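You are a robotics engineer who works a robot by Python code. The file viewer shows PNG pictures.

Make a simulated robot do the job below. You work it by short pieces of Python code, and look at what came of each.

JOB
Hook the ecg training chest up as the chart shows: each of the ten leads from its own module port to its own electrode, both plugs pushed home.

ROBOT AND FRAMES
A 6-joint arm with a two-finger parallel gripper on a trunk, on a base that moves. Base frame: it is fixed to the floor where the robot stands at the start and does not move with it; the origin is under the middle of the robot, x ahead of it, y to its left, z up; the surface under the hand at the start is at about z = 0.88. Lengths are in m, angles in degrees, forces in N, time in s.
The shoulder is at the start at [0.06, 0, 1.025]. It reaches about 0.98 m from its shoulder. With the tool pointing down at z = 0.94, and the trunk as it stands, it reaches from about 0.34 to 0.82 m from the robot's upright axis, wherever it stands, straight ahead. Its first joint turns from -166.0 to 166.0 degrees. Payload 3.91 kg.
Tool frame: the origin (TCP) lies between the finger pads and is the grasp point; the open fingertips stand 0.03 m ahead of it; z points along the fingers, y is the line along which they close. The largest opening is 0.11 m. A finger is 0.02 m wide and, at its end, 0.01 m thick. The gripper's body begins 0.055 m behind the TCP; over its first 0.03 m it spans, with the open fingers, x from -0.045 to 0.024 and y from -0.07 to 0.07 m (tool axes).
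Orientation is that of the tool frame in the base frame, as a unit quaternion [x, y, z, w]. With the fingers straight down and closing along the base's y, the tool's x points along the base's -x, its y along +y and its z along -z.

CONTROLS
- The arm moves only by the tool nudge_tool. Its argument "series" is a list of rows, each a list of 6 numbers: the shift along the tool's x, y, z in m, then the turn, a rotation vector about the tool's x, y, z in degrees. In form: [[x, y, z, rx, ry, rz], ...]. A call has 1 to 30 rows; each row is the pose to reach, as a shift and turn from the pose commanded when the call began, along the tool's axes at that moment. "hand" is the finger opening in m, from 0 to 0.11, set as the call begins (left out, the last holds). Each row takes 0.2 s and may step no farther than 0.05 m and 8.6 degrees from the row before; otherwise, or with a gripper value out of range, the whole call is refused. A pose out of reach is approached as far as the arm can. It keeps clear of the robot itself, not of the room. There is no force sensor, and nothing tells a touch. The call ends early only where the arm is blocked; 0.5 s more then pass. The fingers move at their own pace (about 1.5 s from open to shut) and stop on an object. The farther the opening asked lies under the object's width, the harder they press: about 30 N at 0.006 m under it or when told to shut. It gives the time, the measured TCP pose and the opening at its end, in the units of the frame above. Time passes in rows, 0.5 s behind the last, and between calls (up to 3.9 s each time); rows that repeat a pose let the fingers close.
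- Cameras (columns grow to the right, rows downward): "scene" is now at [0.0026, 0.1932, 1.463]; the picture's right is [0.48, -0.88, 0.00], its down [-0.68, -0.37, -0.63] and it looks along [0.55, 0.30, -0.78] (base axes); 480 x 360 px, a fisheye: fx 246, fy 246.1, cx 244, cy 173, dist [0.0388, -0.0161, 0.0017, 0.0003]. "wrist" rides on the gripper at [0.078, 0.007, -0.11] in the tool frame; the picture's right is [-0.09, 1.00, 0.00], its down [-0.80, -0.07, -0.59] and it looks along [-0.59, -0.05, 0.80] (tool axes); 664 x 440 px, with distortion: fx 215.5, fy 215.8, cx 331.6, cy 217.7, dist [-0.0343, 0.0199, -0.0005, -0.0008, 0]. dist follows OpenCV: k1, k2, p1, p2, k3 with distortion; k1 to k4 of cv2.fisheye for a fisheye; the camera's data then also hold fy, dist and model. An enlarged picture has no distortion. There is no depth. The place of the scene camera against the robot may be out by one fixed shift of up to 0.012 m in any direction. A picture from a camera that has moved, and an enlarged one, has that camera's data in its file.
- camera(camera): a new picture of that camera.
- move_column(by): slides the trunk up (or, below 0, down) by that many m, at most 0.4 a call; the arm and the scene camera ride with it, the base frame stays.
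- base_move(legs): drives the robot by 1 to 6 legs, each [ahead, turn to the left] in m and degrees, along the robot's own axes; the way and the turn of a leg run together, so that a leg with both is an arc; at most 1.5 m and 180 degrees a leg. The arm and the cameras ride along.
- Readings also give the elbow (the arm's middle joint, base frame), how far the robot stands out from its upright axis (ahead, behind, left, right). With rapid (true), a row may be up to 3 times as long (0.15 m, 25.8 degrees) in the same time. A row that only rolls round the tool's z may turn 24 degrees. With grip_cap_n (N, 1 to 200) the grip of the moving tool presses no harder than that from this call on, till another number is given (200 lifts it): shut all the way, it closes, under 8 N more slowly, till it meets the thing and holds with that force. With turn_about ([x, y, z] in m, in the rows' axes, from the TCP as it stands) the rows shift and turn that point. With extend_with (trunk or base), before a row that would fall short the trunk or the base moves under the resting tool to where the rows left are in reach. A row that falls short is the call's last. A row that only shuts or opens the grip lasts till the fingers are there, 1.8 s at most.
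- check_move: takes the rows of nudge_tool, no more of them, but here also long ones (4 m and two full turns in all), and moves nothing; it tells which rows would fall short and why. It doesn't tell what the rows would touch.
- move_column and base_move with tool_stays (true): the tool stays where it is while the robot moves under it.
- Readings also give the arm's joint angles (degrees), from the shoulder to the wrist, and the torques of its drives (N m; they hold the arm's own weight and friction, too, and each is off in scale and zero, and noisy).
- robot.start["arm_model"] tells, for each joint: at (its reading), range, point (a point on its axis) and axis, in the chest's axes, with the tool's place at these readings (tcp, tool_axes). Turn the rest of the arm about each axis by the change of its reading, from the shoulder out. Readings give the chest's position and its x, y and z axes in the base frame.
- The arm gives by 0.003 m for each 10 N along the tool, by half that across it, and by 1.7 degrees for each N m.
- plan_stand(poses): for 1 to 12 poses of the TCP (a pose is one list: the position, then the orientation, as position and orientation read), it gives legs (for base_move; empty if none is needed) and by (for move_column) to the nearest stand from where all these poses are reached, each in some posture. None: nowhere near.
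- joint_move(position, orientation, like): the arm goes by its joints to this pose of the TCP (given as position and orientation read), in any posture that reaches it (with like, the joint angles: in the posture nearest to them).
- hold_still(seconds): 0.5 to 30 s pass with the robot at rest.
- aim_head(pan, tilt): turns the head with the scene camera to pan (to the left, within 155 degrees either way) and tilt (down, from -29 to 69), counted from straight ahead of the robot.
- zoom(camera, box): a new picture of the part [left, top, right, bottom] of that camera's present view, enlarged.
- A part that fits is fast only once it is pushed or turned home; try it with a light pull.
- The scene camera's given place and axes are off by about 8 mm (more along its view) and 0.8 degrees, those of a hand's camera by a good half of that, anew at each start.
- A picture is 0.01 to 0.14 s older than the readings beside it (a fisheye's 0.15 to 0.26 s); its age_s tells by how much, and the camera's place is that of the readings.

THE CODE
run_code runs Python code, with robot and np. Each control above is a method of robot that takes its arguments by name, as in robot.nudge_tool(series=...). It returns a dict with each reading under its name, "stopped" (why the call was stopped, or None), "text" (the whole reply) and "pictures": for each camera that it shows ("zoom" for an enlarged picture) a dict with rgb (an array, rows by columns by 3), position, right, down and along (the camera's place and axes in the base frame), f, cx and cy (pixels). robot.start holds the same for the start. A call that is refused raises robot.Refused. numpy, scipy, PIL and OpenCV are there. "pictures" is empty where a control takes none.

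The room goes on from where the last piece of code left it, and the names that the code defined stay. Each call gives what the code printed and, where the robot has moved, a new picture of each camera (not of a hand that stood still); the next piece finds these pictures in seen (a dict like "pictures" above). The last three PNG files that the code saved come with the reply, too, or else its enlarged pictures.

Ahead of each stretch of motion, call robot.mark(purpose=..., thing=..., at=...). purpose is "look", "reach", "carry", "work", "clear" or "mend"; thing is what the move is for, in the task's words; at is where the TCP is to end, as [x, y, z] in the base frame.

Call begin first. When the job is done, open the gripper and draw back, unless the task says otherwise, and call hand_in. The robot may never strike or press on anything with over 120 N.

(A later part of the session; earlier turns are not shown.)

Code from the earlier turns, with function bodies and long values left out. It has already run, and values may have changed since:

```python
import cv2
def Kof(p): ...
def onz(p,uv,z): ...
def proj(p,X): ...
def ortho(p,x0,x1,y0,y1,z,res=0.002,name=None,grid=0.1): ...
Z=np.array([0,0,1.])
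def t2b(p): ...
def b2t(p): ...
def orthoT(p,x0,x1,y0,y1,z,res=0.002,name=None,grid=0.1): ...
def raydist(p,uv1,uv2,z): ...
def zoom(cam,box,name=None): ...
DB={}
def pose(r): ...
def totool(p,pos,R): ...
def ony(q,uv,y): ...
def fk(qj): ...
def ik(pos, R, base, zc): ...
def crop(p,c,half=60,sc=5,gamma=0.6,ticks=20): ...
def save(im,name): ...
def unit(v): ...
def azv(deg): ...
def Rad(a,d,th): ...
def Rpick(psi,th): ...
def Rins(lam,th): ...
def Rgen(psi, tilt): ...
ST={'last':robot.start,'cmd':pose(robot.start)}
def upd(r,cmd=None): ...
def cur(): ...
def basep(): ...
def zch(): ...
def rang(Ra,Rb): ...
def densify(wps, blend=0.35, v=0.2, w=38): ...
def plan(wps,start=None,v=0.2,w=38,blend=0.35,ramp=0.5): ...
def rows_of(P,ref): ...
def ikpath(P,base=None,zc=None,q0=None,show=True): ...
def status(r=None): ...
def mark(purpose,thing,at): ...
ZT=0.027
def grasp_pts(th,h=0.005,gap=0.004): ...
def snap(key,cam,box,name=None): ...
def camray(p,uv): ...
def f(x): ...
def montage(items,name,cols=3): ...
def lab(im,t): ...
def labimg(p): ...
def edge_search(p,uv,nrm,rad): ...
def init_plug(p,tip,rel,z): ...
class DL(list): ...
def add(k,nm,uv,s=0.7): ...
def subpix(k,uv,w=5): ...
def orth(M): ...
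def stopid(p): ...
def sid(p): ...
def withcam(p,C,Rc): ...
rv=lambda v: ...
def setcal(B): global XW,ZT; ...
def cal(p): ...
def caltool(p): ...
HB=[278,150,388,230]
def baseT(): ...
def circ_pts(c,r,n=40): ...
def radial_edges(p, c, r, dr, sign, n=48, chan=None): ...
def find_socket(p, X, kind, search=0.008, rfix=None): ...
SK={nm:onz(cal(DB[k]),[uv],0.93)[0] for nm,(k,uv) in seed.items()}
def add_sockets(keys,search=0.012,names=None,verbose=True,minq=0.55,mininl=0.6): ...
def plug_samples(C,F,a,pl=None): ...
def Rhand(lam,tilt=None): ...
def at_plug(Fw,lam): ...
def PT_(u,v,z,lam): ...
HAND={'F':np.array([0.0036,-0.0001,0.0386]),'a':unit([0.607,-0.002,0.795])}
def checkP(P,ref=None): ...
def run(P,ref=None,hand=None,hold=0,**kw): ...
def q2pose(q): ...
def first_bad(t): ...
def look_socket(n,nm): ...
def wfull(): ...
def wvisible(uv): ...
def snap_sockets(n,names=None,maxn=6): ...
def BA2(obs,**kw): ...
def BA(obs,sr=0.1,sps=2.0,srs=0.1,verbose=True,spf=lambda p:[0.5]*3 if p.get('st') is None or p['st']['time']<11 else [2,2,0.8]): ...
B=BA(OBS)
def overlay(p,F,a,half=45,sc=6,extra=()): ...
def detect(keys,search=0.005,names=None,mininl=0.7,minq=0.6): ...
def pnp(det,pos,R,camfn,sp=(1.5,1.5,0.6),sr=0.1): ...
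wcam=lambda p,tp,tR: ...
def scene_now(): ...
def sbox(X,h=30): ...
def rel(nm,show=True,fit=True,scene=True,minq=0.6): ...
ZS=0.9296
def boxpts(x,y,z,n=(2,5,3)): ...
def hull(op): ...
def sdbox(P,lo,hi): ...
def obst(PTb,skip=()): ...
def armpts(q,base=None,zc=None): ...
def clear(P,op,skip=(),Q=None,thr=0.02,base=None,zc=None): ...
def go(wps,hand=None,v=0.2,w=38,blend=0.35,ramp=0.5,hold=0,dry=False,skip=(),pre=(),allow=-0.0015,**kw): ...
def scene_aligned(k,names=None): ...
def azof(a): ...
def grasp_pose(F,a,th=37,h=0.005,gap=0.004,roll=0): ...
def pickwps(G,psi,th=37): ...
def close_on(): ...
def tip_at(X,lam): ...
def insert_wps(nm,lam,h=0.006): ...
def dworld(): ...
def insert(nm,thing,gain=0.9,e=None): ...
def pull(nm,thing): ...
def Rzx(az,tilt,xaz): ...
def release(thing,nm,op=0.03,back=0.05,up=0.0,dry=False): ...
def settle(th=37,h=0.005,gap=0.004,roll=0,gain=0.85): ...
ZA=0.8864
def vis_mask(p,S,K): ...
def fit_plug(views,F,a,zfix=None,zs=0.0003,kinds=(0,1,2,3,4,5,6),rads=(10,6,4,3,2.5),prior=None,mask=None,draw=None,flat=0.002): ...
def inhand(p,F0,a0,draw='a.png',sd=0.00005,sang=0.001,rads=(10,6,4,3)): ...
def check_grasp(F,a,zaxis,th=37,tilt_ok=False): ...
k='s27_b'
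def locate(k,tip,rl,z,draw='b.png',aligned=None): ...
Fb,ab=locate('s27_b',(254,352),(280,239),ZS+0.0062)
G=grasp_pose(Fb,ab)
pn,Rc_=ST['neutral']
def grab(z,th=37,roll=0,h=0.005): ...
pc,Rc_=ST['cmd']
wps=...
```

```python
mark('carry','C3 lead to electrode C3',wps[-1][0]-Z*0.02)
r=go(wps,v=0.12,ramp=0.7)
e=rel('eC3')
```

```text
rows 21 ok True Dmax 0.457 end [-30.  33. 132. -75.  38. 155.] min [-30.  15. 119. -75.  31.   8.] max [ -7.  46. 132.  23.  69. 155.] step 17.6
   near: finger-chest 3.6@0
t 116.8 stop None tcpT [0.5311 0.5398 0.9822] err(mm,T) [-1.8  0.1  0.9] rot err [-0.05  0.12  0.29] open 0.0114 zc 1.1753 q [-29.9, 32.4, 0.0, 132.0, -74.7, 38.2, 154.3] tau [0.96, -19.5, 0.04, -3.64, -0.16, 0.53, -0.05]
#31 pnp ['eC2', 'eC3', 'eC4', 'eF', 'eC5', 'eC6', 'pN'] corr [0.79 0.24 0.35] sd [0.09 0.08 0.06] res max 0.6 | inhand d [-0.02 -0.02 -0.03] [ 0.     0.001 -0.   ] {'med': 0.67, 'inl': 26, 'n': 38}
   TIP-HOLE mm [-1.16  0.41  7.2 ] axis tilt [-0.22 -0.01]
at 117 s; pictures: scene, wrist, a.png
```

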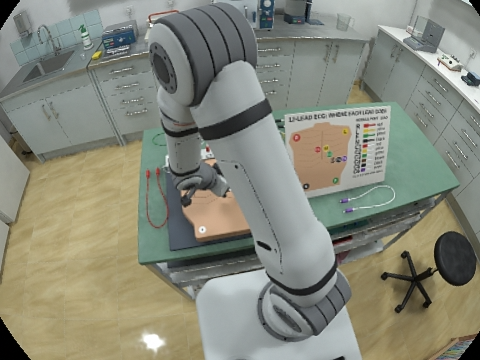

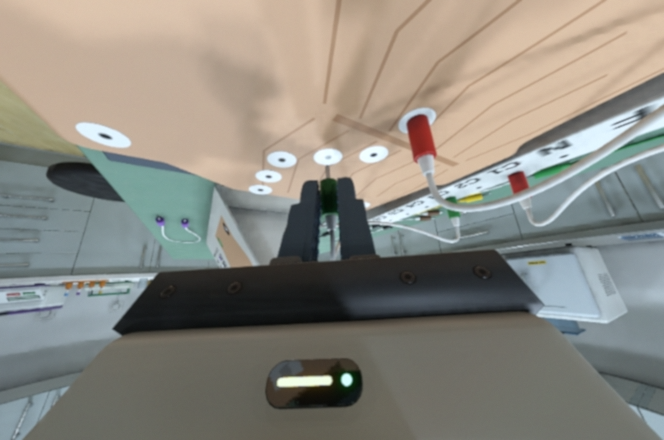

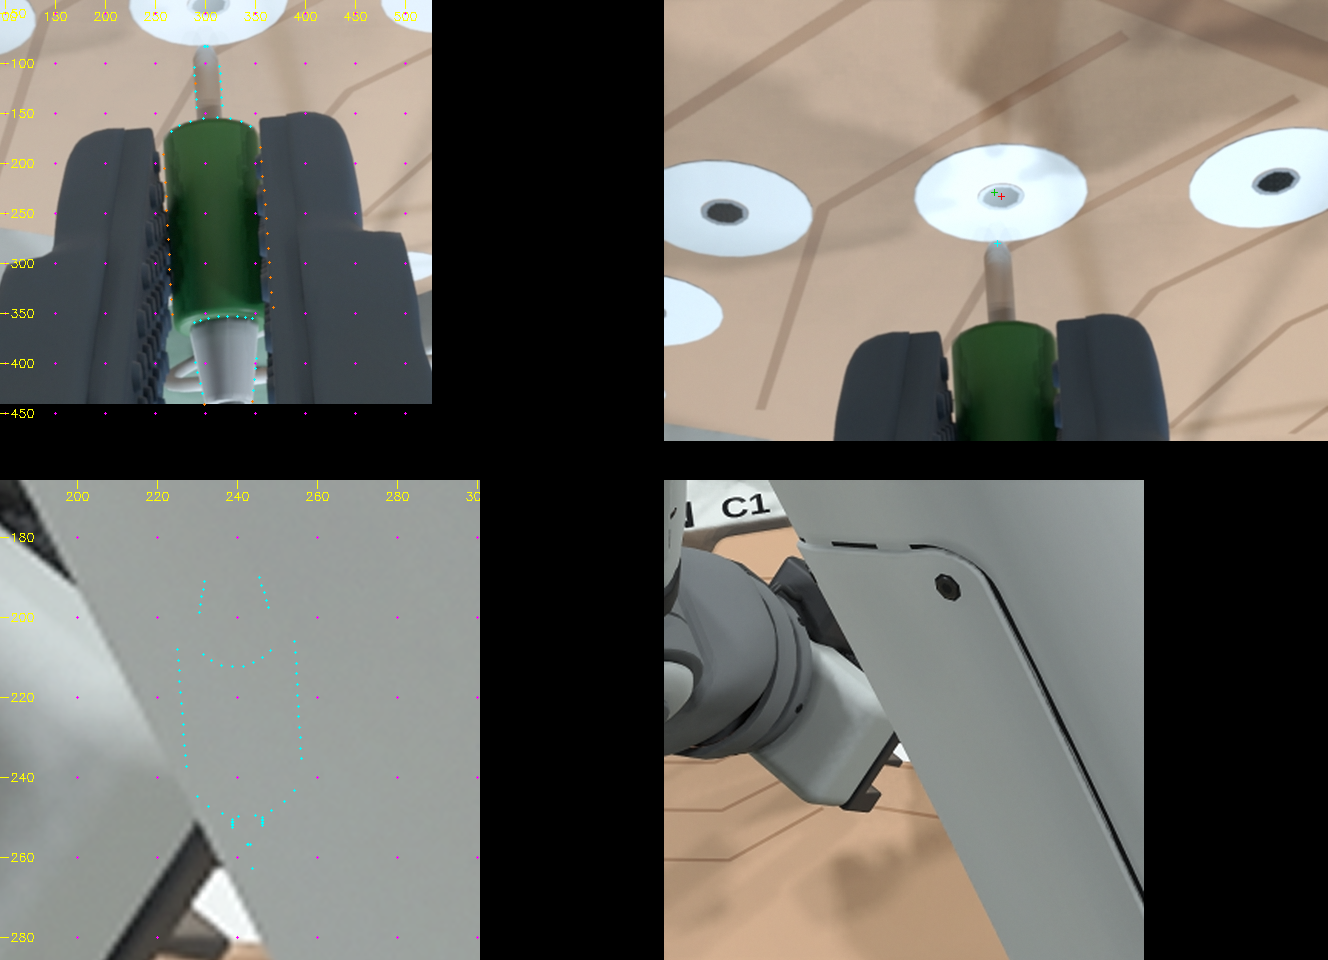

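```python
insert('eC3','C3 plug in electrode C3')
```

```text
t 118.4 stop None tcpT [0.532  0.5397 0.9691] err(mm,T) [-1.9  0.5  2. ] rot err [0.11 0.04 0.49] open 0.0114 zc 1.1753 q [-29.8, 34.3, 0.0, 131.8, -77.3, 37.7, 157.2] tau [1.63, -17.61, 0.02, -2.63, 0.2, 0.52, -0.06]
   depth after first feed 5.9 mm
t 119.5 stop None tcpT [0.5317 0.5389 0.9603] err(mm,T) [-2.2 -0.4  5.9] rot err [-0.56 -0.41  0.15] open 0.0114 zc 1.1751 q [-30.1, 36.1, 0.0, 131.4, -79.0, 38.1, 159.8] tau [0.34, -12.01, -0.05, -1.17, 0.46, -1.44, -0.04]
#32 pnp ['eC2', 'eF', 'eC4', 'eC5', 'eC6', 'pN', 'pC2'] corr [0.85 1.33 0.84] sd [0.1  0.16 0.11] res max 0.7 | inhand d [-0.13 -0.03 -0.18] [0.    0.002 0.   ] {'med': 0.3, 'inl': 22, 'n': 24}
   TIP-HOLE mm [ -0.01   0.21 -13.74] axis tilt [ 0.43 -0.48]
t 120.4 stop None tcpT [0.5316 0.5394 0.9603] err(mm,T) [-2.4  0.1 -2.2] rot err [0.19 0.25 0.33] open 0.0114 zc 1.1736 q [-29.7, 35.5, 0.0, 131.6, -78.5, 37.2, 158.7] tau [1.84, -22.1, 0.1, -2.89, -0.09, 1.82, -0.04]
#33 pnp ['eC2', 'eF', 'eC4', 'eC5', 'eC6', 'pN', 'pC2'] corr [1.3  0.29 1.31] sd [0.1  0.16 0.1 ] res max 0.3 | inhand d [-0.04 -0.03 -0.05] [ 0.     0.002 -0.   ] {'med': 0.37, 'inl': 22, 'n': 24}
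   TIP-HOLE mm [ -0.15   0.25 -13.78] axis tilt [-0.19  0.24]
   PULL: rose -0.03 mm
at 120 s; pictures: scene, wrist, a.png
```

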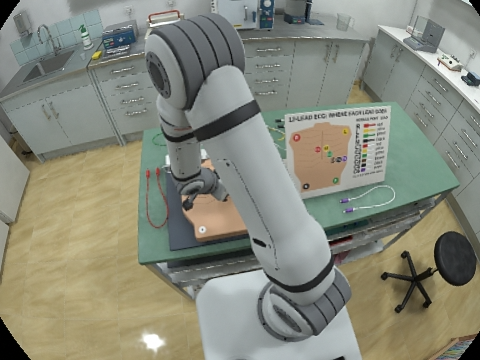

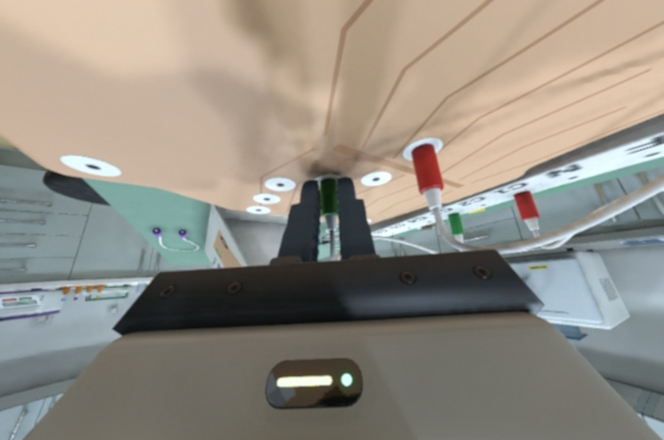

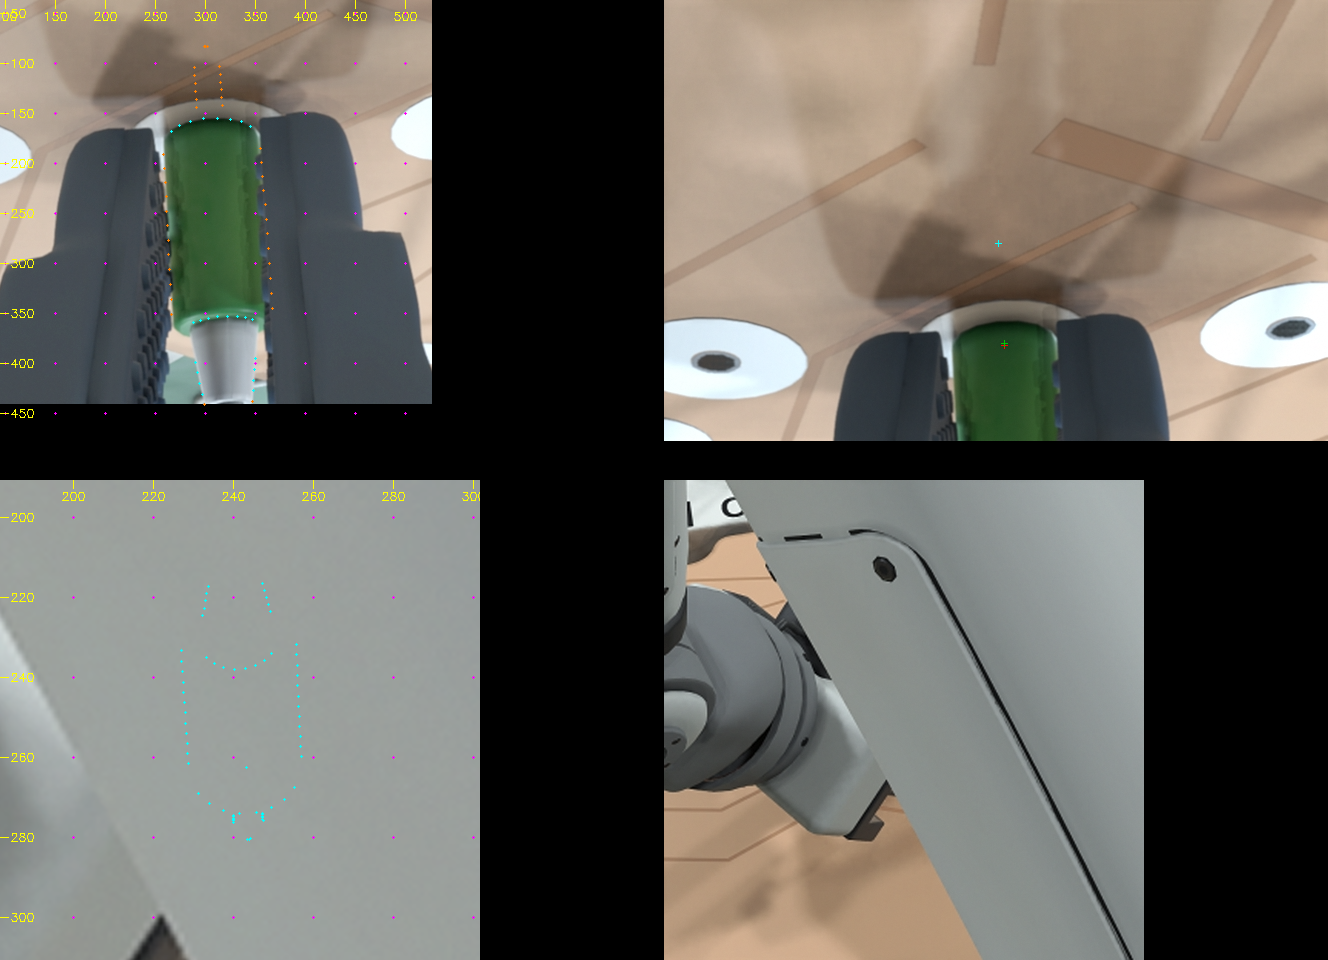

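```python
w=cal(DB['w24_c6']); F,a=init_plug(w,(278,71),(284,145),ZA); F,a,info=fit_plug([w],F,a,zfix=ZA,zs=0.0001,draw='b.png'); print(b2t(F),azof(a),info, b2t(B['L']['purAF']))
Fb=t2b([0.3955,0.1445,ZA]); ab=azv(90)
G=grasp_pose(Fb,ab); pn,Rc_=ST['neutral']
wps=[(t2b([0.45,0.45,1.10]),Rgen(110,0)),(t2b([0.395,0.20,1.02]),Rgen(92,42)),(G[0]+Z*0.03,G[1]),(G[0]+Z*0.0,G[1])]
if go([(pn-Rc_[:,2]*0.05,Rc_)]+wps,hand=0.03,dry=True,skip=['eC3'],w=38):
    release('C3 plug in electrode C3','eC3')
    mark('reach','C6 lead, first plug',G[0])
    r=go(wps,w=38,ramp=0.6)
    F1,a1_=check_grasp(Fb,ab,ZA)
    snap('s34_all','scene',[150,120,300,260],'b.png')
```

```text
[0.3954 0.1462 0.8864] 89.13062998447552 {'med': 0.16, 'inl': 62, 'n': 65} [0.3966 0.1454 0.8872]
rows 20 ok True Dmax 0.587 end [62. 60. 93. 22. 78. 13.] min [-32.   5.  93. -77.  30.  13.] max [ 62.  60. 139.  24.  79. 157.] step 18.5
   near: finger-table 0.5@19; finger-chest 10.1@0; finger-eC1 15.4@0; block-table 18.7@19
rows 7 ok True Dmax 0.387 end [-34.  29. 132. -68.  40. 151.] min [-34.  29. 131. -79.  38. 151.] max [-29.  36. 132. -68.  40. 159.] step 3.8
   near: finger-chest 2.0@0; finger-eC1 15.5@3
t 122.3 stop None tcpT [0.5162 0.5619 1.0002] err(mm,T) [-0.4 -1.8 -0.1] rot err [-0.18  0.54  0.3 ] open 0.0295 zc 1.1739 q [-34.1, 29.5, 0.0, 132.2, -67.9, 40.3, 150.5] tau [0.56, -17.79, 0.07, -4.0, -0.09, 0.6, -0.05]
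rows 19 ok True Dmax 0.587 end [62. 60. 93. 22. 78. 13.] min [-33.   5.  93. -67.  30.  13.] max [ 62.  60. 139.  24.  79. 150.] step 18.9
   near: finger-table 0.5@18; block-table 18.7@18
t 126.5 stop None tcpT [0.3951 0.1104 0.9081] err(mm,T) [-0.4 -1.5  1.8] rot err [0.09 0.16 0.24] open 0.0295 zc 1.1739 q [62.1, 60.0, 0.0, 92.5, 22.3, 78.1, 12.8] tau [0.2, -27.14, 0.07, -3.83, 0.32, 0.82, -0.03]
#34 plug [0.3953 0.1448 0.887 ] az 89.2 {'med': 0.52, 'inl': 46, 'n': 53} z by size 0.8875
   offset from nominal grasp mm: along 1.7 down 1.3 side 0.4; yaw 1.0 corner above surface 2.7
at 126 s; pictures: scene, wrist, a.png, b.png
```

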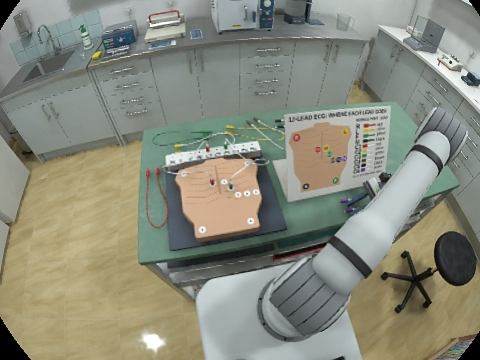

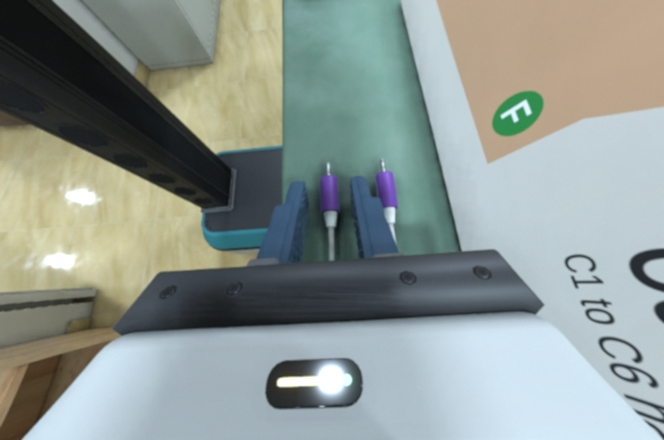

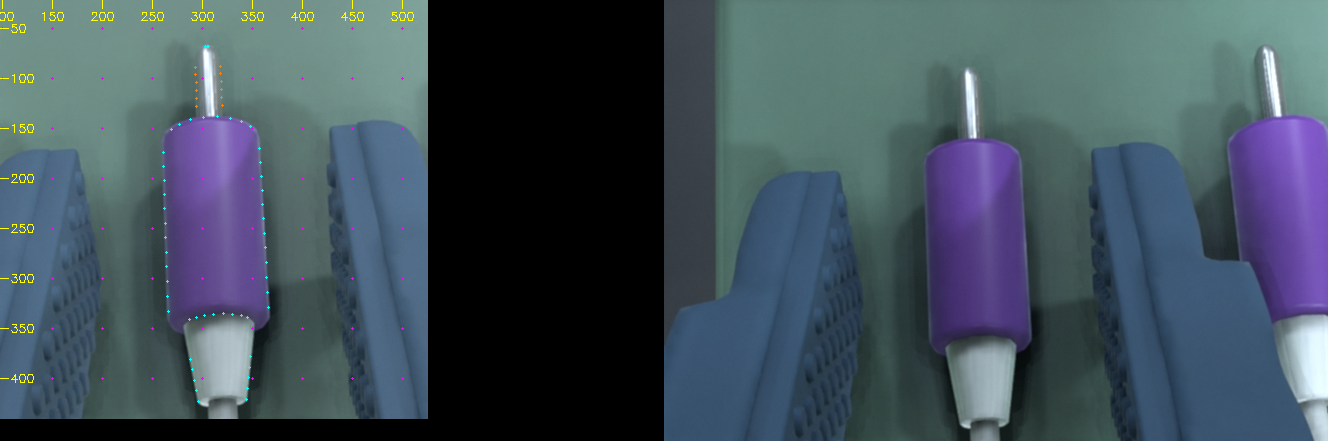

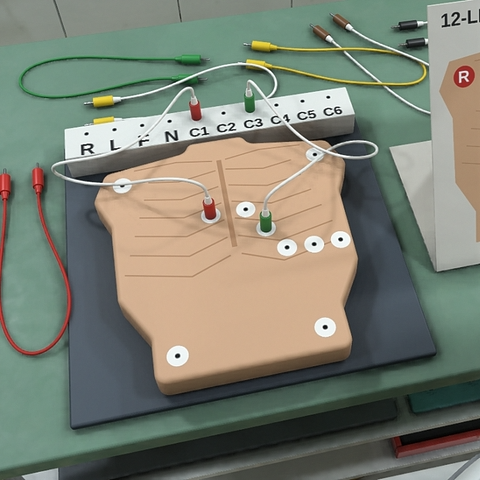

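```python
def settle(th=37,h=0.005,gap=0.004,roll=0,gain=1.0):
    g=ST['g']; G=grasp_pose(g['F'],g['a'],th,h,gap,roll); pc,Rc_=ST['cmd']; tp,tR=cur(); d=(G[0]-tp)*gain
    Rn=G[1] if rang(G[1],Rc_)>1.5 else Rc_
    P=plan([(pc+d,Rn)],start=ST['cmd'],v=0.05,w=20,ramp=0.2)
    if len(P)<2: P=[(pc+d*0.6,Rn)]+P
    return run(P)
grab(ZA)
pc,Rc_=ST['cmd']
up=[(pc+Z*0.06,Rc_),(t2b([0.40,0.09,1.15]),Rgen(90,12)),PT_(0.45,0.16,1.37,100),PT_(0.49,0.53,1.385,100)]
lay=[PT_(0.515,0.48,1.33,90),PT_(0.57,0.42,1.24,70),PT_(0.65,0.40,1.14,50),PT_(0.72,0.40,1.03,40)]+insert_wps('pC6',40)
go(up,v=0.17,w=35,ramp=1.0,blend=0.5,dry=True)
P=plan(lay,start=up[-1],v=0.13,w=35,blend=0.5,ramp=0.8); q0=ikpath(plan(up),show=False)[1][-1]; ok,Q=ikpath(P,q0=q0); clear(P,0.012,Q=Q,thr=0.04)
```

```text
t 127.1 stop None tcpT [0.3957 0.1125 0.9064] err(mm,T) [ 0.5 -1.1  1.4] rot err [-0.11  0.08  0.1 ] open 0.0295 zc 1.1739 q [62.0, 60.0, 0.0, 93.0, 22.4, 77.6, 12.7] tau [0.39, -27.23, 0.1, -3.99, 0.31, 0.88, -0.04]
#35 plug [0.3965 0.1447 0.8868] az 89.1 {'med': 0.65, 'inl': 49, 'n': 53} z by size 0.8872
   offset from nominal grasp mm: along -0.4 down -0.3 side 0.8; yaw 1.0 corner above surface 1.1
t 127.9 stop None tcpT [0.3958 0.1125 0.9063] err(mm,T) [ 0.6 -1.2  1.3] rot err [-0.11  0.08  0.1 ] open 0.0118 zc 1.1739 q [62.0, 60.0, 0.0, 92.9, 22.4, 77.7, 12.7] tau [0.48, -26.52, -0.01, -4.22, 0.31, 0.9, -0.04]
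in hand [ 0.0039 -0.0001  0.0375] [ 0.6033 -0.0028  0.7975] {'med': 0.48, 'inl': 20, 'n': 29} along -0.3 down -0.4 finger low corner above face 3.7
rows 31 ok True Dmax 0.585 end [-33.  -1.  96. -34. 100. 112.] min [-33. -14.  93. -37.  59.  13.] max [ 62.  60. 111.  23. 100. 112.] step 6.5
   near: finger-table 2.6@0
rows 26 ok True Dmax 0.712 end [ -4.  65.  57. -21.  89. 150.] min [-33.  -1.  57. -34.  89. 112.] max [ -4.  65. 101. -21.  99. 150.] step 4.3
   near: finger-module 23.3@25; body-pC3 39.5@25
at 128 s; pictures: scene, wrist, a.png, c.png
```

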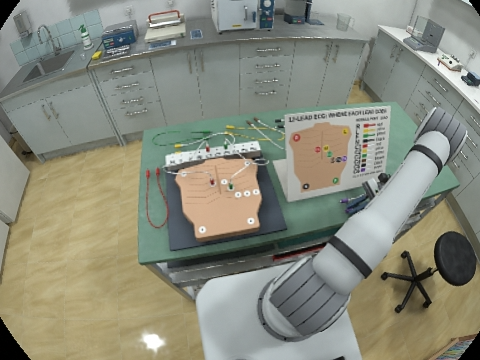

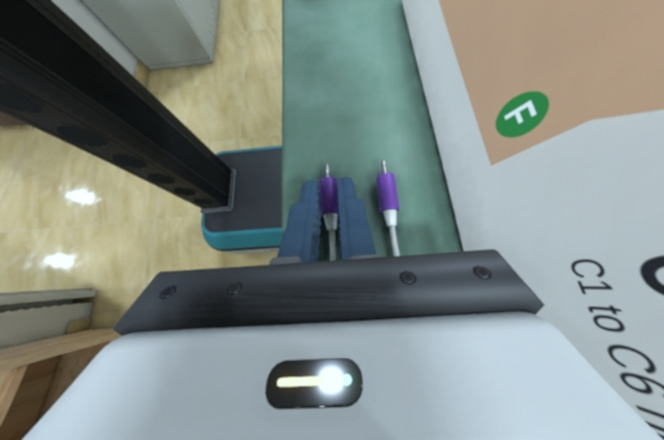

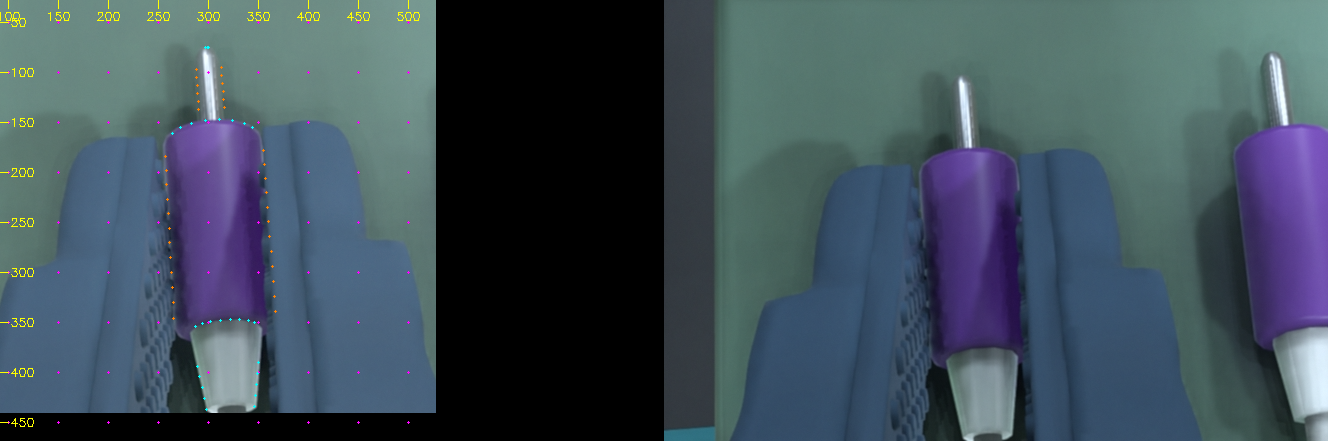

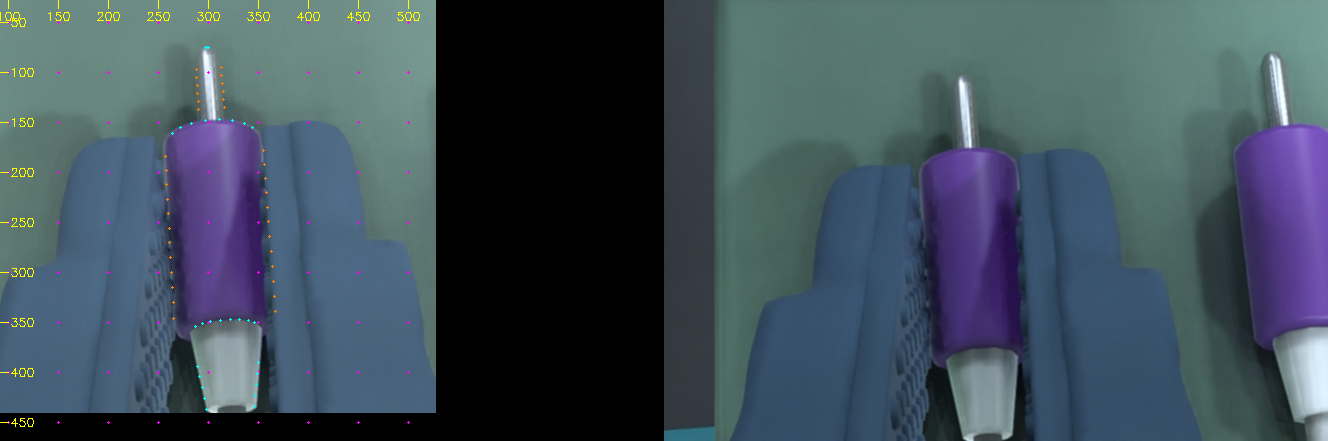

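```python
up=[(pc+Z*0.06,Rc_),(t2b([0.40,0.09,1.15]),Rgen(90,12)),PT_(0.45,0.17,1.37,100),PT_(0.485,0.58,1.385,100)]
lay=[PT_(0.50,0.51,1.325,90),PT_(0.555,0.43,1.24,70),PT_(0.65,0.40,1.14,48),PT_(0.73,0.395,1.04,34)]+insert_wps('pC6',32)
P=plan(up,v=0.18,w=35,ramp=1.0,blend=0.5); print(len(P))
mark('carry','C6 lead to port C6',lay[-1][0])
r=go(up,v=0.19,w=38,ramp=1.0,blend=0.5)
r=upd(robot.hold_still(seconds=0.5),ST['cmd']) if False else r
snap('s36_b','scene',[195,150,275,230],'a.png')
```

```text
31
rows 30 ok True Dmax 0.590 end [-39.   2.  92. -33. 103. 117.] min [-39. -15.  92. -37.  59.  13.] max [ 62.  60. 112.  23. 103. 117.] step 7.3
   near: finger-table 3.0@0
t 134.3 stop None tcpT [0.4814 0.5982 1.4183] err(mm,T) [-0.2 -1.   1. ] rot err [0.14 0.05 0.31] open 0.0118 zc 1.1739 q [-39.3, 2.5, 0.0, 91.9, -32.8, 103.2, 116.4] tau [0.98, -12.3, 0.01, -8.09, -0.5, 0.25, -0.08]
at 135 s; pictures: scene, wrist, a.png
```

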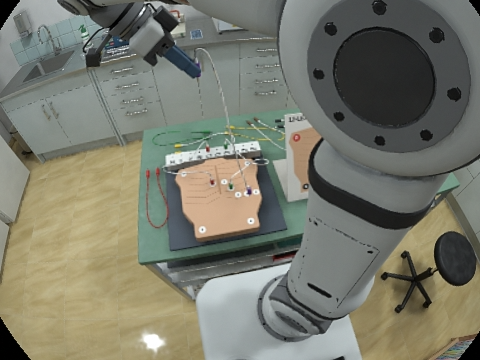

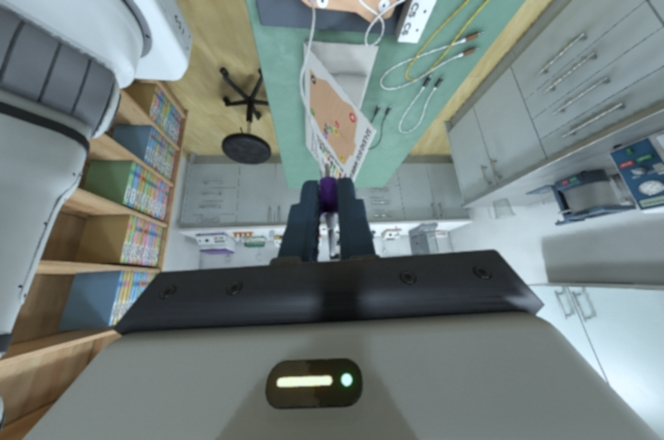

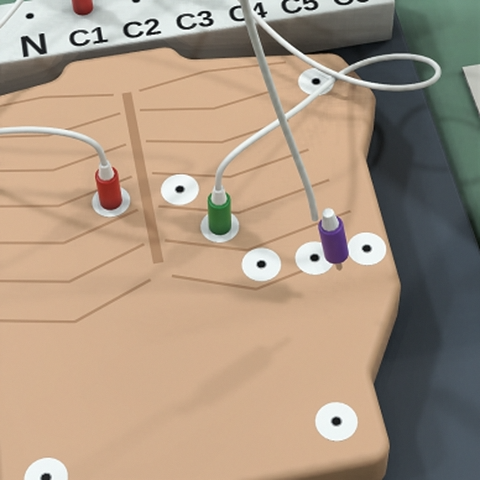

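```python
p=snap('s36_b','scene',[195,150,275,230],'a.png')
tp,tR=cur(); p=snap('s36_g','scene',[165,35,235,105]); s=cal(p); snap('w36_p','wrist',HB); snap('w36_l','wrist',[330,0,440,73])
montage([overlay(s,tp+tR@HAND['F'],tR@HAND['a'],120,2),DB['w36_l']['rgb']],'b.png',2)
```

```text
at 139 s; pictures: a.png, b.png
```

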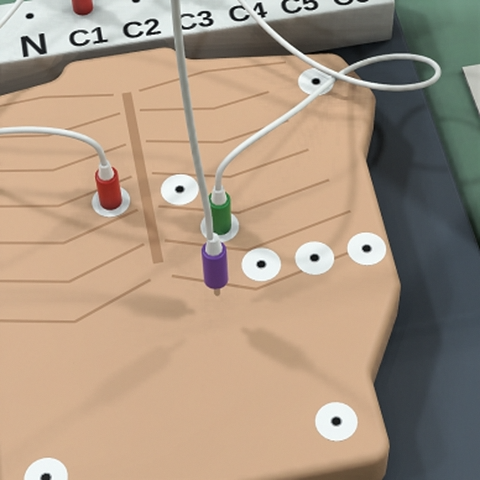

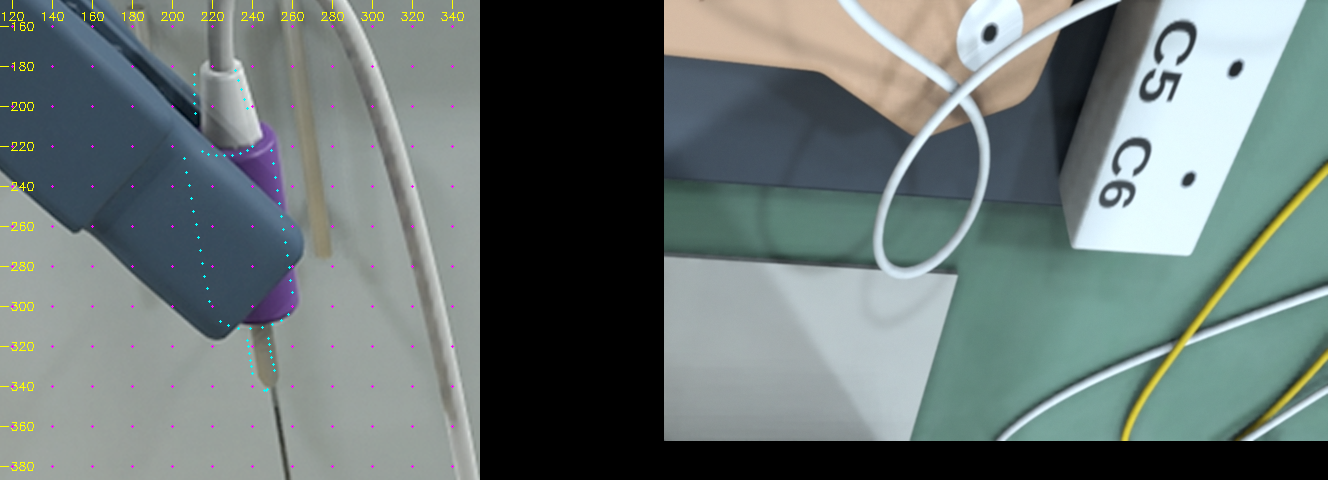

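```python
r=go(lay,v=0.13,w=35,blend=0.5,ramp=0.8)
e=rel('pC6'); snap('s37_all','scene',[150,120,300,260],'b.png')
```

```text
rows 27 ok True Dmax 0.723 end [ -3.  67.  53. -17.  93. 155.] min [-39.   2.  53. -33.  89. 117.] max [ -2.  67. 102. -17. 103. 155.] step 5.5
   near: nothing
t 145.3 stop None tcpT [0.7443 0.4202 0.9819] err(mm,T) [-1.3  0.4  0.3] rot err [-0.12  0.43  0.37] open 0.0117 zc 1.1739 q [-3.0, 66.7, 0.0, 53.5, -17.4, 93.4, 154.8] tau [0.43, -31.48, 0.0, -7.23, -0.22, 0.67, -0.07]
#37 pnp ['pC4', 'pC5', 'pC6', 'pC2', 'eL'] corr [0.76 0.31 0.65] sd [0.1  0.1  0.09] res max 1.6 | inhand d [0.03 0.01 0.03] [ 0.  0. -0.] {'med': 0.68, 'inl': 30, 'n': 41}
   TIP-HOLE mm [-0.86  0.58  7.05] axis tilt [-0.47  0.04]
at 146 s; pictures: scene, wrist, a.png, b.png
```

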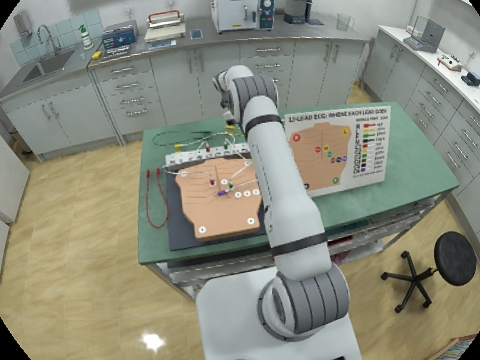

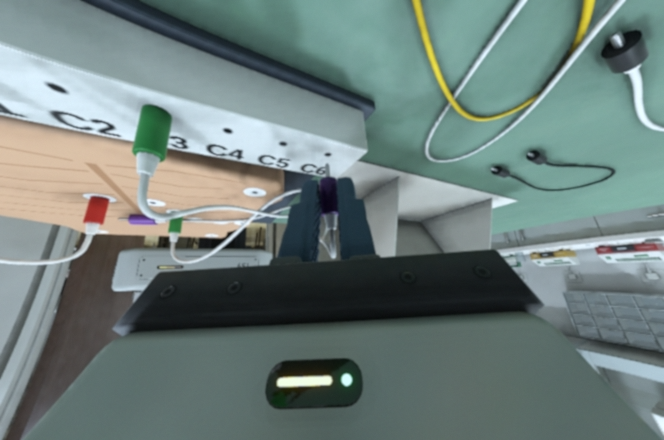

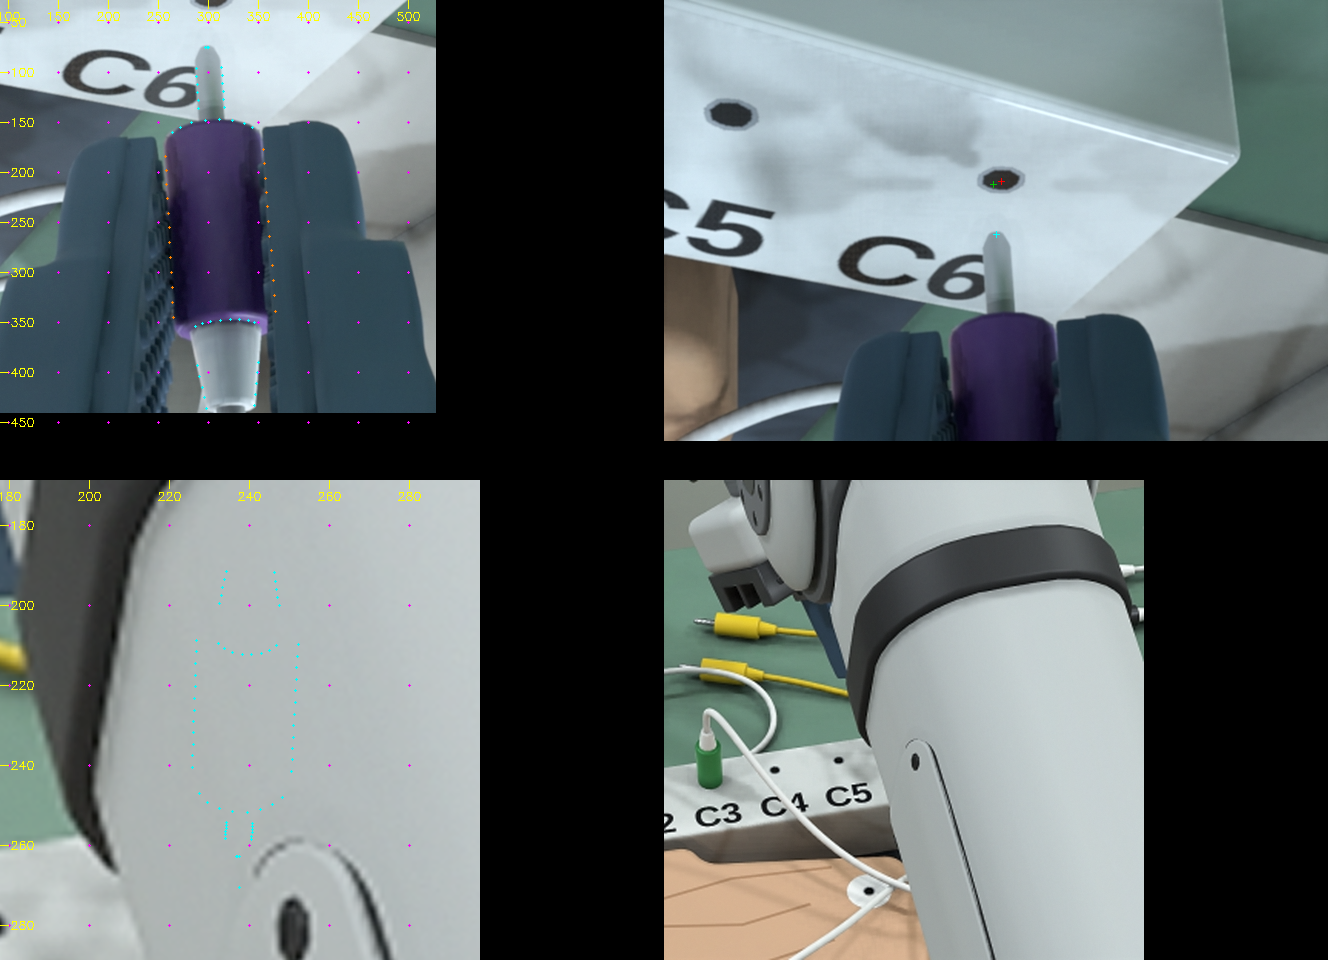

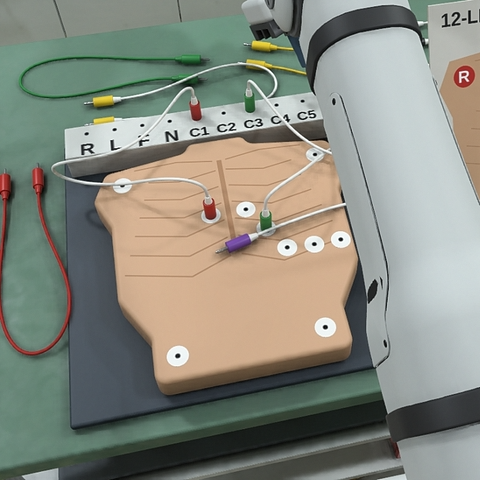

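```python
insert('pC6','C6 plug in port C6')
k='s39_b'; snap(k,'scene',sbox(t2b([0.53,0.54,0.936]),30),'b.png')
```

```text
t 147.2 stop None tcpT [0.7453 0.419  0.9683] err(mm,T) [-1.1 -0.4  0.8] rot err [-0.2   0.53  0.49] open 0.0117 zc 1.1739 q [-3.0, 68.4, 0.0, 52.4, -17.5, 93.0, 155.0] tau [0.51, -30.14, 0.09, -6.6, 0.03, 0.01, -0.05]
   depth after first feed 6.5 mm
t 148.3 stop None tcpT [0.7446 0.4203 0.9608] err(mm,T) [-1.8  1.   6. ] rot err [-0.34  0.52  0.42] open 0.0117 zc 1.1758 q [-3.0, 69.4, 0.0, 51.6, -17.6, 92.9, 155.2] tau [0.04, -22.13, 0.06, -4.72, 0.59, -1.3, -0.01]
#38 pnp ['pC4', 'pC5', 'pC2', 'eL'] corr [ 1.68 -0.08  0.64] sd [0.14 0.11 0.11] res max 0.2 | inhand d [-0.01  0.03 -0.02] [ 0. -0. -0.] {'med': 0.51, 'inl': 19, 'n': 26}
   TIP-HOLE mm [  0.28   0.02 -13.9 ] axis tilt [-0.54 -0.28]
t 149.4 stop None tcpT [0.7444 0.4202 0.9609] err(mm,T) [-2.   0.8 -2.1] rot err [-0.07  0.33  0.49] open 0.0117 zc 1.1741 q [-3.0, 68.8, 0.0, 52.5, -17.4, 92.3, 155.1] tau [0.61, -33.43, -0.06, -7.41, -0.28, 0.6, -0.05]
#39 pnp ['pC4', 'pC5', 'pC2', 'eL'] corr [ 1.75 -0.08  0.67] sd [0.14 0.11 0.11] res max 0.3 | inhand d [-0.04  0.02 -0.06] [-0.     0.001  0.   ] {'med': 0.77, 'inl': 18, 'n': 25}
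   TIP-HOLE mm [  0.34   0.06 -13.83] axis tilt [-0.33 -0.08]
   PULL: rose 0.07 mm
at 149 s; pictures: scene, wrist, a.png, b.png
```

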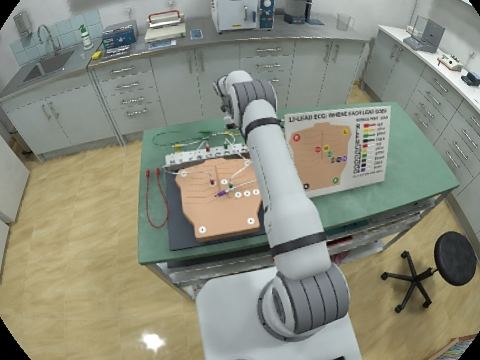

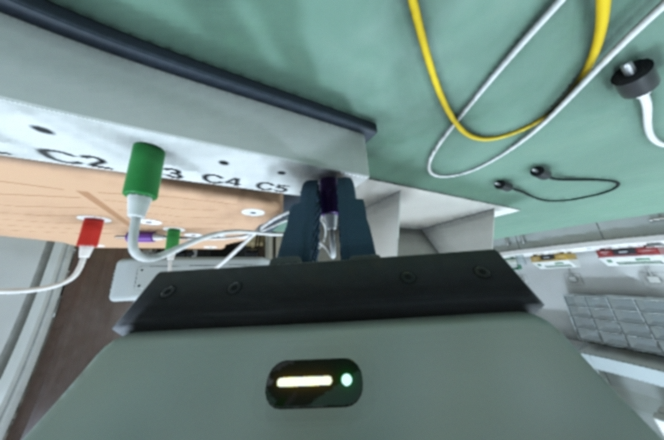

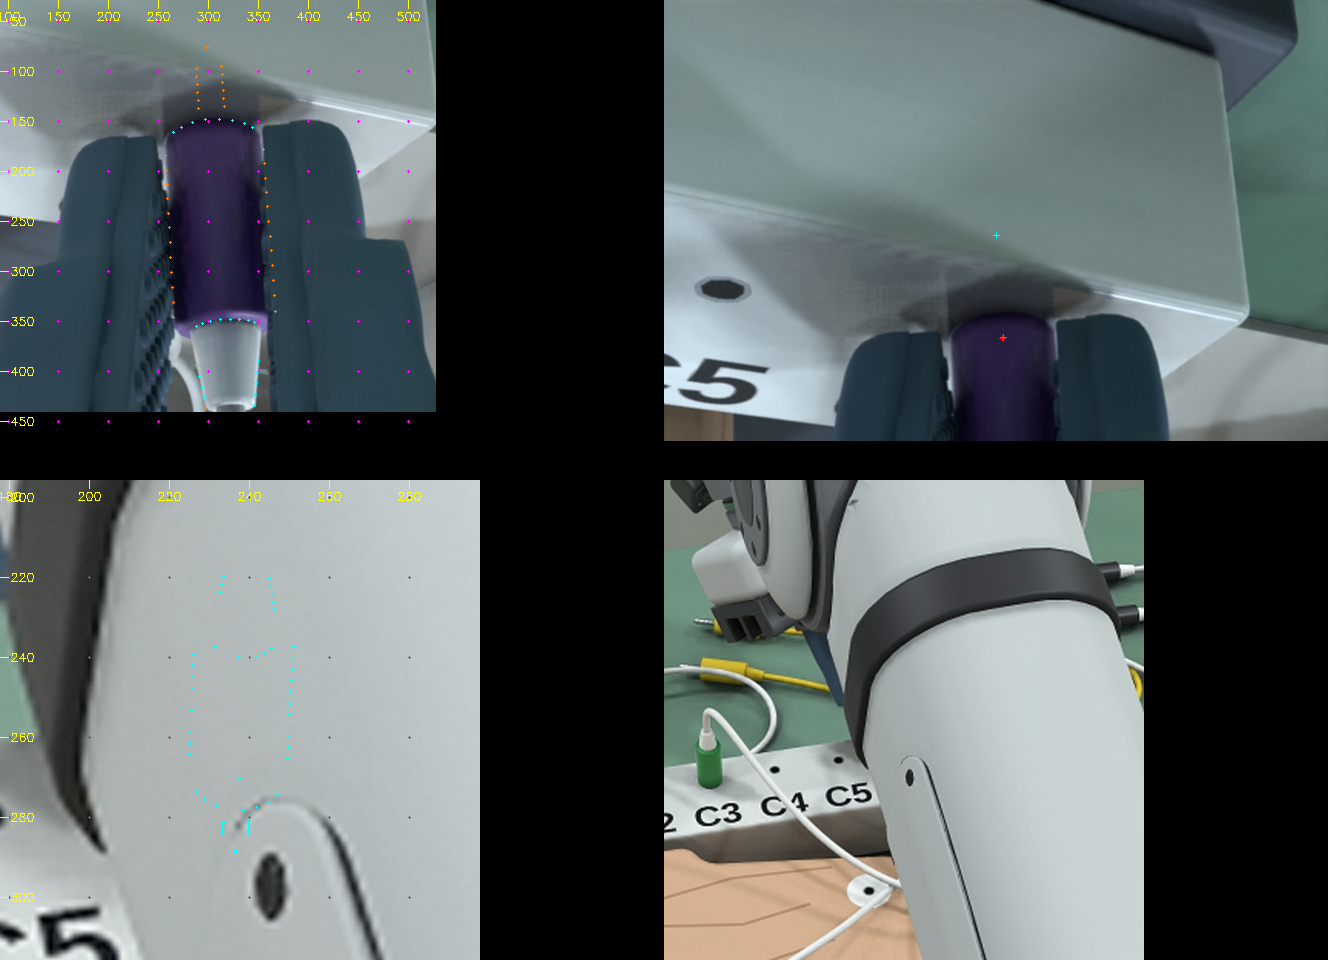

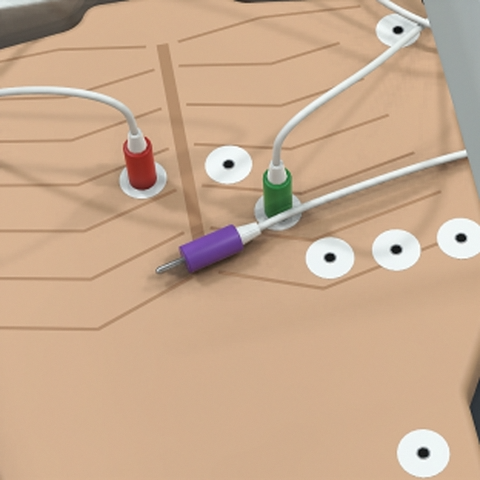

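```python
Fb,ab=locate('s39_b',(156,272),(258,229),ZS+0.0062,draw='a.png')
d=SK['eC3']-Fb; print('C3 plug: behind face',-d@ab,'lateral',d@np.cross(Z,ab))
def hull(op):
    o=op/2; H={}
    H['finger']=np.vstack([boxpts((-0.0095,0.0095),(s*o,s*(o+0.011)),(ZT,0.008),(3,3,8)) for s in(1,-1)]+[boxpts((-0.0105,0.0105),(s*o,s*(o+0.019)),(0.005,-0.05),(3,4,14)) for s in(1,-1)])
    H['body']=boxpts((-0.024,0.024),(-0.066,0.066),(-0.052,-0.11),(4,14,6))
    H['block']=boxpts((-0.052,-0.024),(-0.02,0.02),(-0.058,-0.10),(3,5,5))
    H['cam']=boxpts((0.062,0.102),(-0.012,0.028),(-0.095,-0.135),(4,4,4))
    t=np.linspace(0,2*np.pi,12,endpoint=False); H['wrist']=np.vstack([np.c_[0.048*np.cos(t),0.048*np.sin(t),np.full(12,z)] for z in np.linspace(-0.11,-0.255,6)])
    return H
for th in (37,45,50,55,60):
    G=grasp_pose(Fb,ab,th); print(th,end=''); clear([G],0.024,thr=0.03)
    a_t,d_t,F_t=grasp_pts(th); R=Rins(125,th); print('     insertion',end=''); clear([(SK['eC6']-R@F_t,R)],0.012,thr=0.03)
```

```text
plug at [0.5229 0.5682 0.9358] az 106.4 {'med': 0.25, 'inl': 61, 'n': 65}
C3 plug: behind face 0.050224674275178266 lateral -0.00830230416540171
37   near: finger-eC3 -2.4@0; wrist-chart -0.9@0; finger-chest 1.2@0; block-chest 19.4@0; finger-eC1 23.1@0; body-eC3 25.1@0
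     insertion   near: finger-chest 4.0@0; body-eC3 26.7@0
45   near: finger-eC3 -2.7@0; wrist-chart -1.9@0; finger-chest 1.2@0; finger-eC1 21.6@0; body-eC3 25.8@0
     insertion   near: finger-chest 4.0@0; body-eC3 25.3@0; cam-chest 26.0@0
50   near: finger-eC3 -2.2@0; finger-chest 1.2@0; wrist-chart 15.5@0; finger-eC1 20.6@0; body-eC3 27.3@0
     insertion   near: finger-chest 4.0@0; cam-chest 12.6@0; body-eC3 23.2@0
55   near: finger-eC3 -0.9@0; finger-chest 1.2@0; finger-eC1 19.7@0; body-eC3 28.5@0
     insertion   near: cam-chest -0.9@0; finger-chest 4.0@0; body-eC3 22.1@0
60   near: finger-eC3 1.1@0; finger-chest 1.2@0; finger-eC1 18.8@0; body-eC3 29.3@0
     insertion   near: cam-chest -14.3@0; finger-chest 4.0@0; body-eC3 22.0@0
at 149 s; pictures: a.png
```

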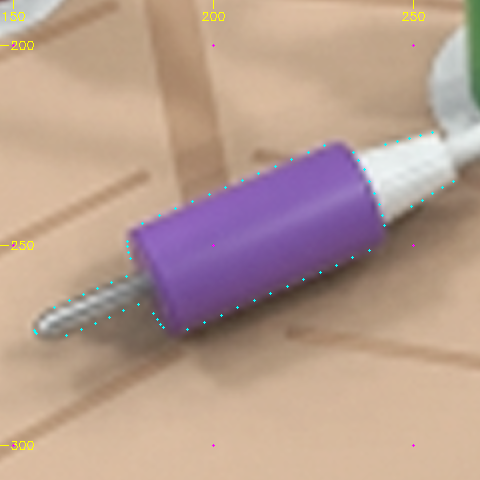

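```python
G0=grasp_pose(Fb,ab,80,h=0.0052); pn,Rc_=ST['neutral']; psi=azof(ab)
wps=[(t2b([0.68,0.47,1.11]),Rzx(205,18,70)),(G0[0]+Z*0.11,G0[1]),(G0[0]+Z*0.03,G0[1]),(G0[0]-Z*0.0005,G0[1])]
if go([(pn-Rc_[:,2]*0.05,Rc_)]+wps,hand=0.022,dry=True,skip=['pC6'],w=38):
    release('C6 plug in port C6','pC6',op=0.024)
    mark('reach','C6 lead, second plug',G0[0])
    r=go(wps,w=38,ramp=0.7)
    snap('w40_g','wrist',[265,140,405,233],'a.png')
```

```text
rows 18 ok True Dmax 0.740 end [ -9.  32. 127.  24.  25.  60.] min [ -9.  19.  45. -17.  25.  60.] max [ -3.  70. 127.  24.  98. 155.] step 10.3
   near: finger-chest 0.5@17; finger-module 10.8@0; finger-eC3 13.3@17; finger-eC1 16.9@16
rows 7 ok True Dmax 0.749 end [ -4.  72.  40. -17. 102. 153.] min [ -4.  69.  40. -17.  92. 153.] max [ -3.  72.  52. -17. 102. 155.] step 4.8
   near: finger-module 2.5@0
t 151.1 stop None tcpT [0.7708 0.4378 1.0009] err(mm,T) [-1.1  2.4  0.2] rot err [-0.11  0.36 -0.05] open 0.0237 zc 1.1742 q [-4.1, 71.6, 0.0, 40.1, -16.9, 101.9, 153.7] tau [0.54, -31.98, -0.08, -7.46, -0.24, 0.67, -0.04]
rows 18 ok True Dmax 0.746 end [ -9.  32. 127.  25.  25.  60.] min [ -9.  20.  42. -17.  25.  60.] max [ -4.  70. 127.  25. 100. 153.] step 9.5
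   near: finger-chest 0.5@17; finger-eC3 13.4@17; finger-eC1 16.1@16
t 155.2 stop None tcpT [0.5254 0.5537 0.9609] err(mm,T) [-2.7  3.   0.9] rot err [-0.21  0.19  0.11] open 0.0237 zc 1.1742 q [-9.7, 31.9, 0.0, 126.7, 24.0, 24.6, 61.1] tau [0.99, -19.04, -0.01, -4.0, 0.13, -0.01, -0.09]
at 155 s; pictures: scene, wrist, a.png
```

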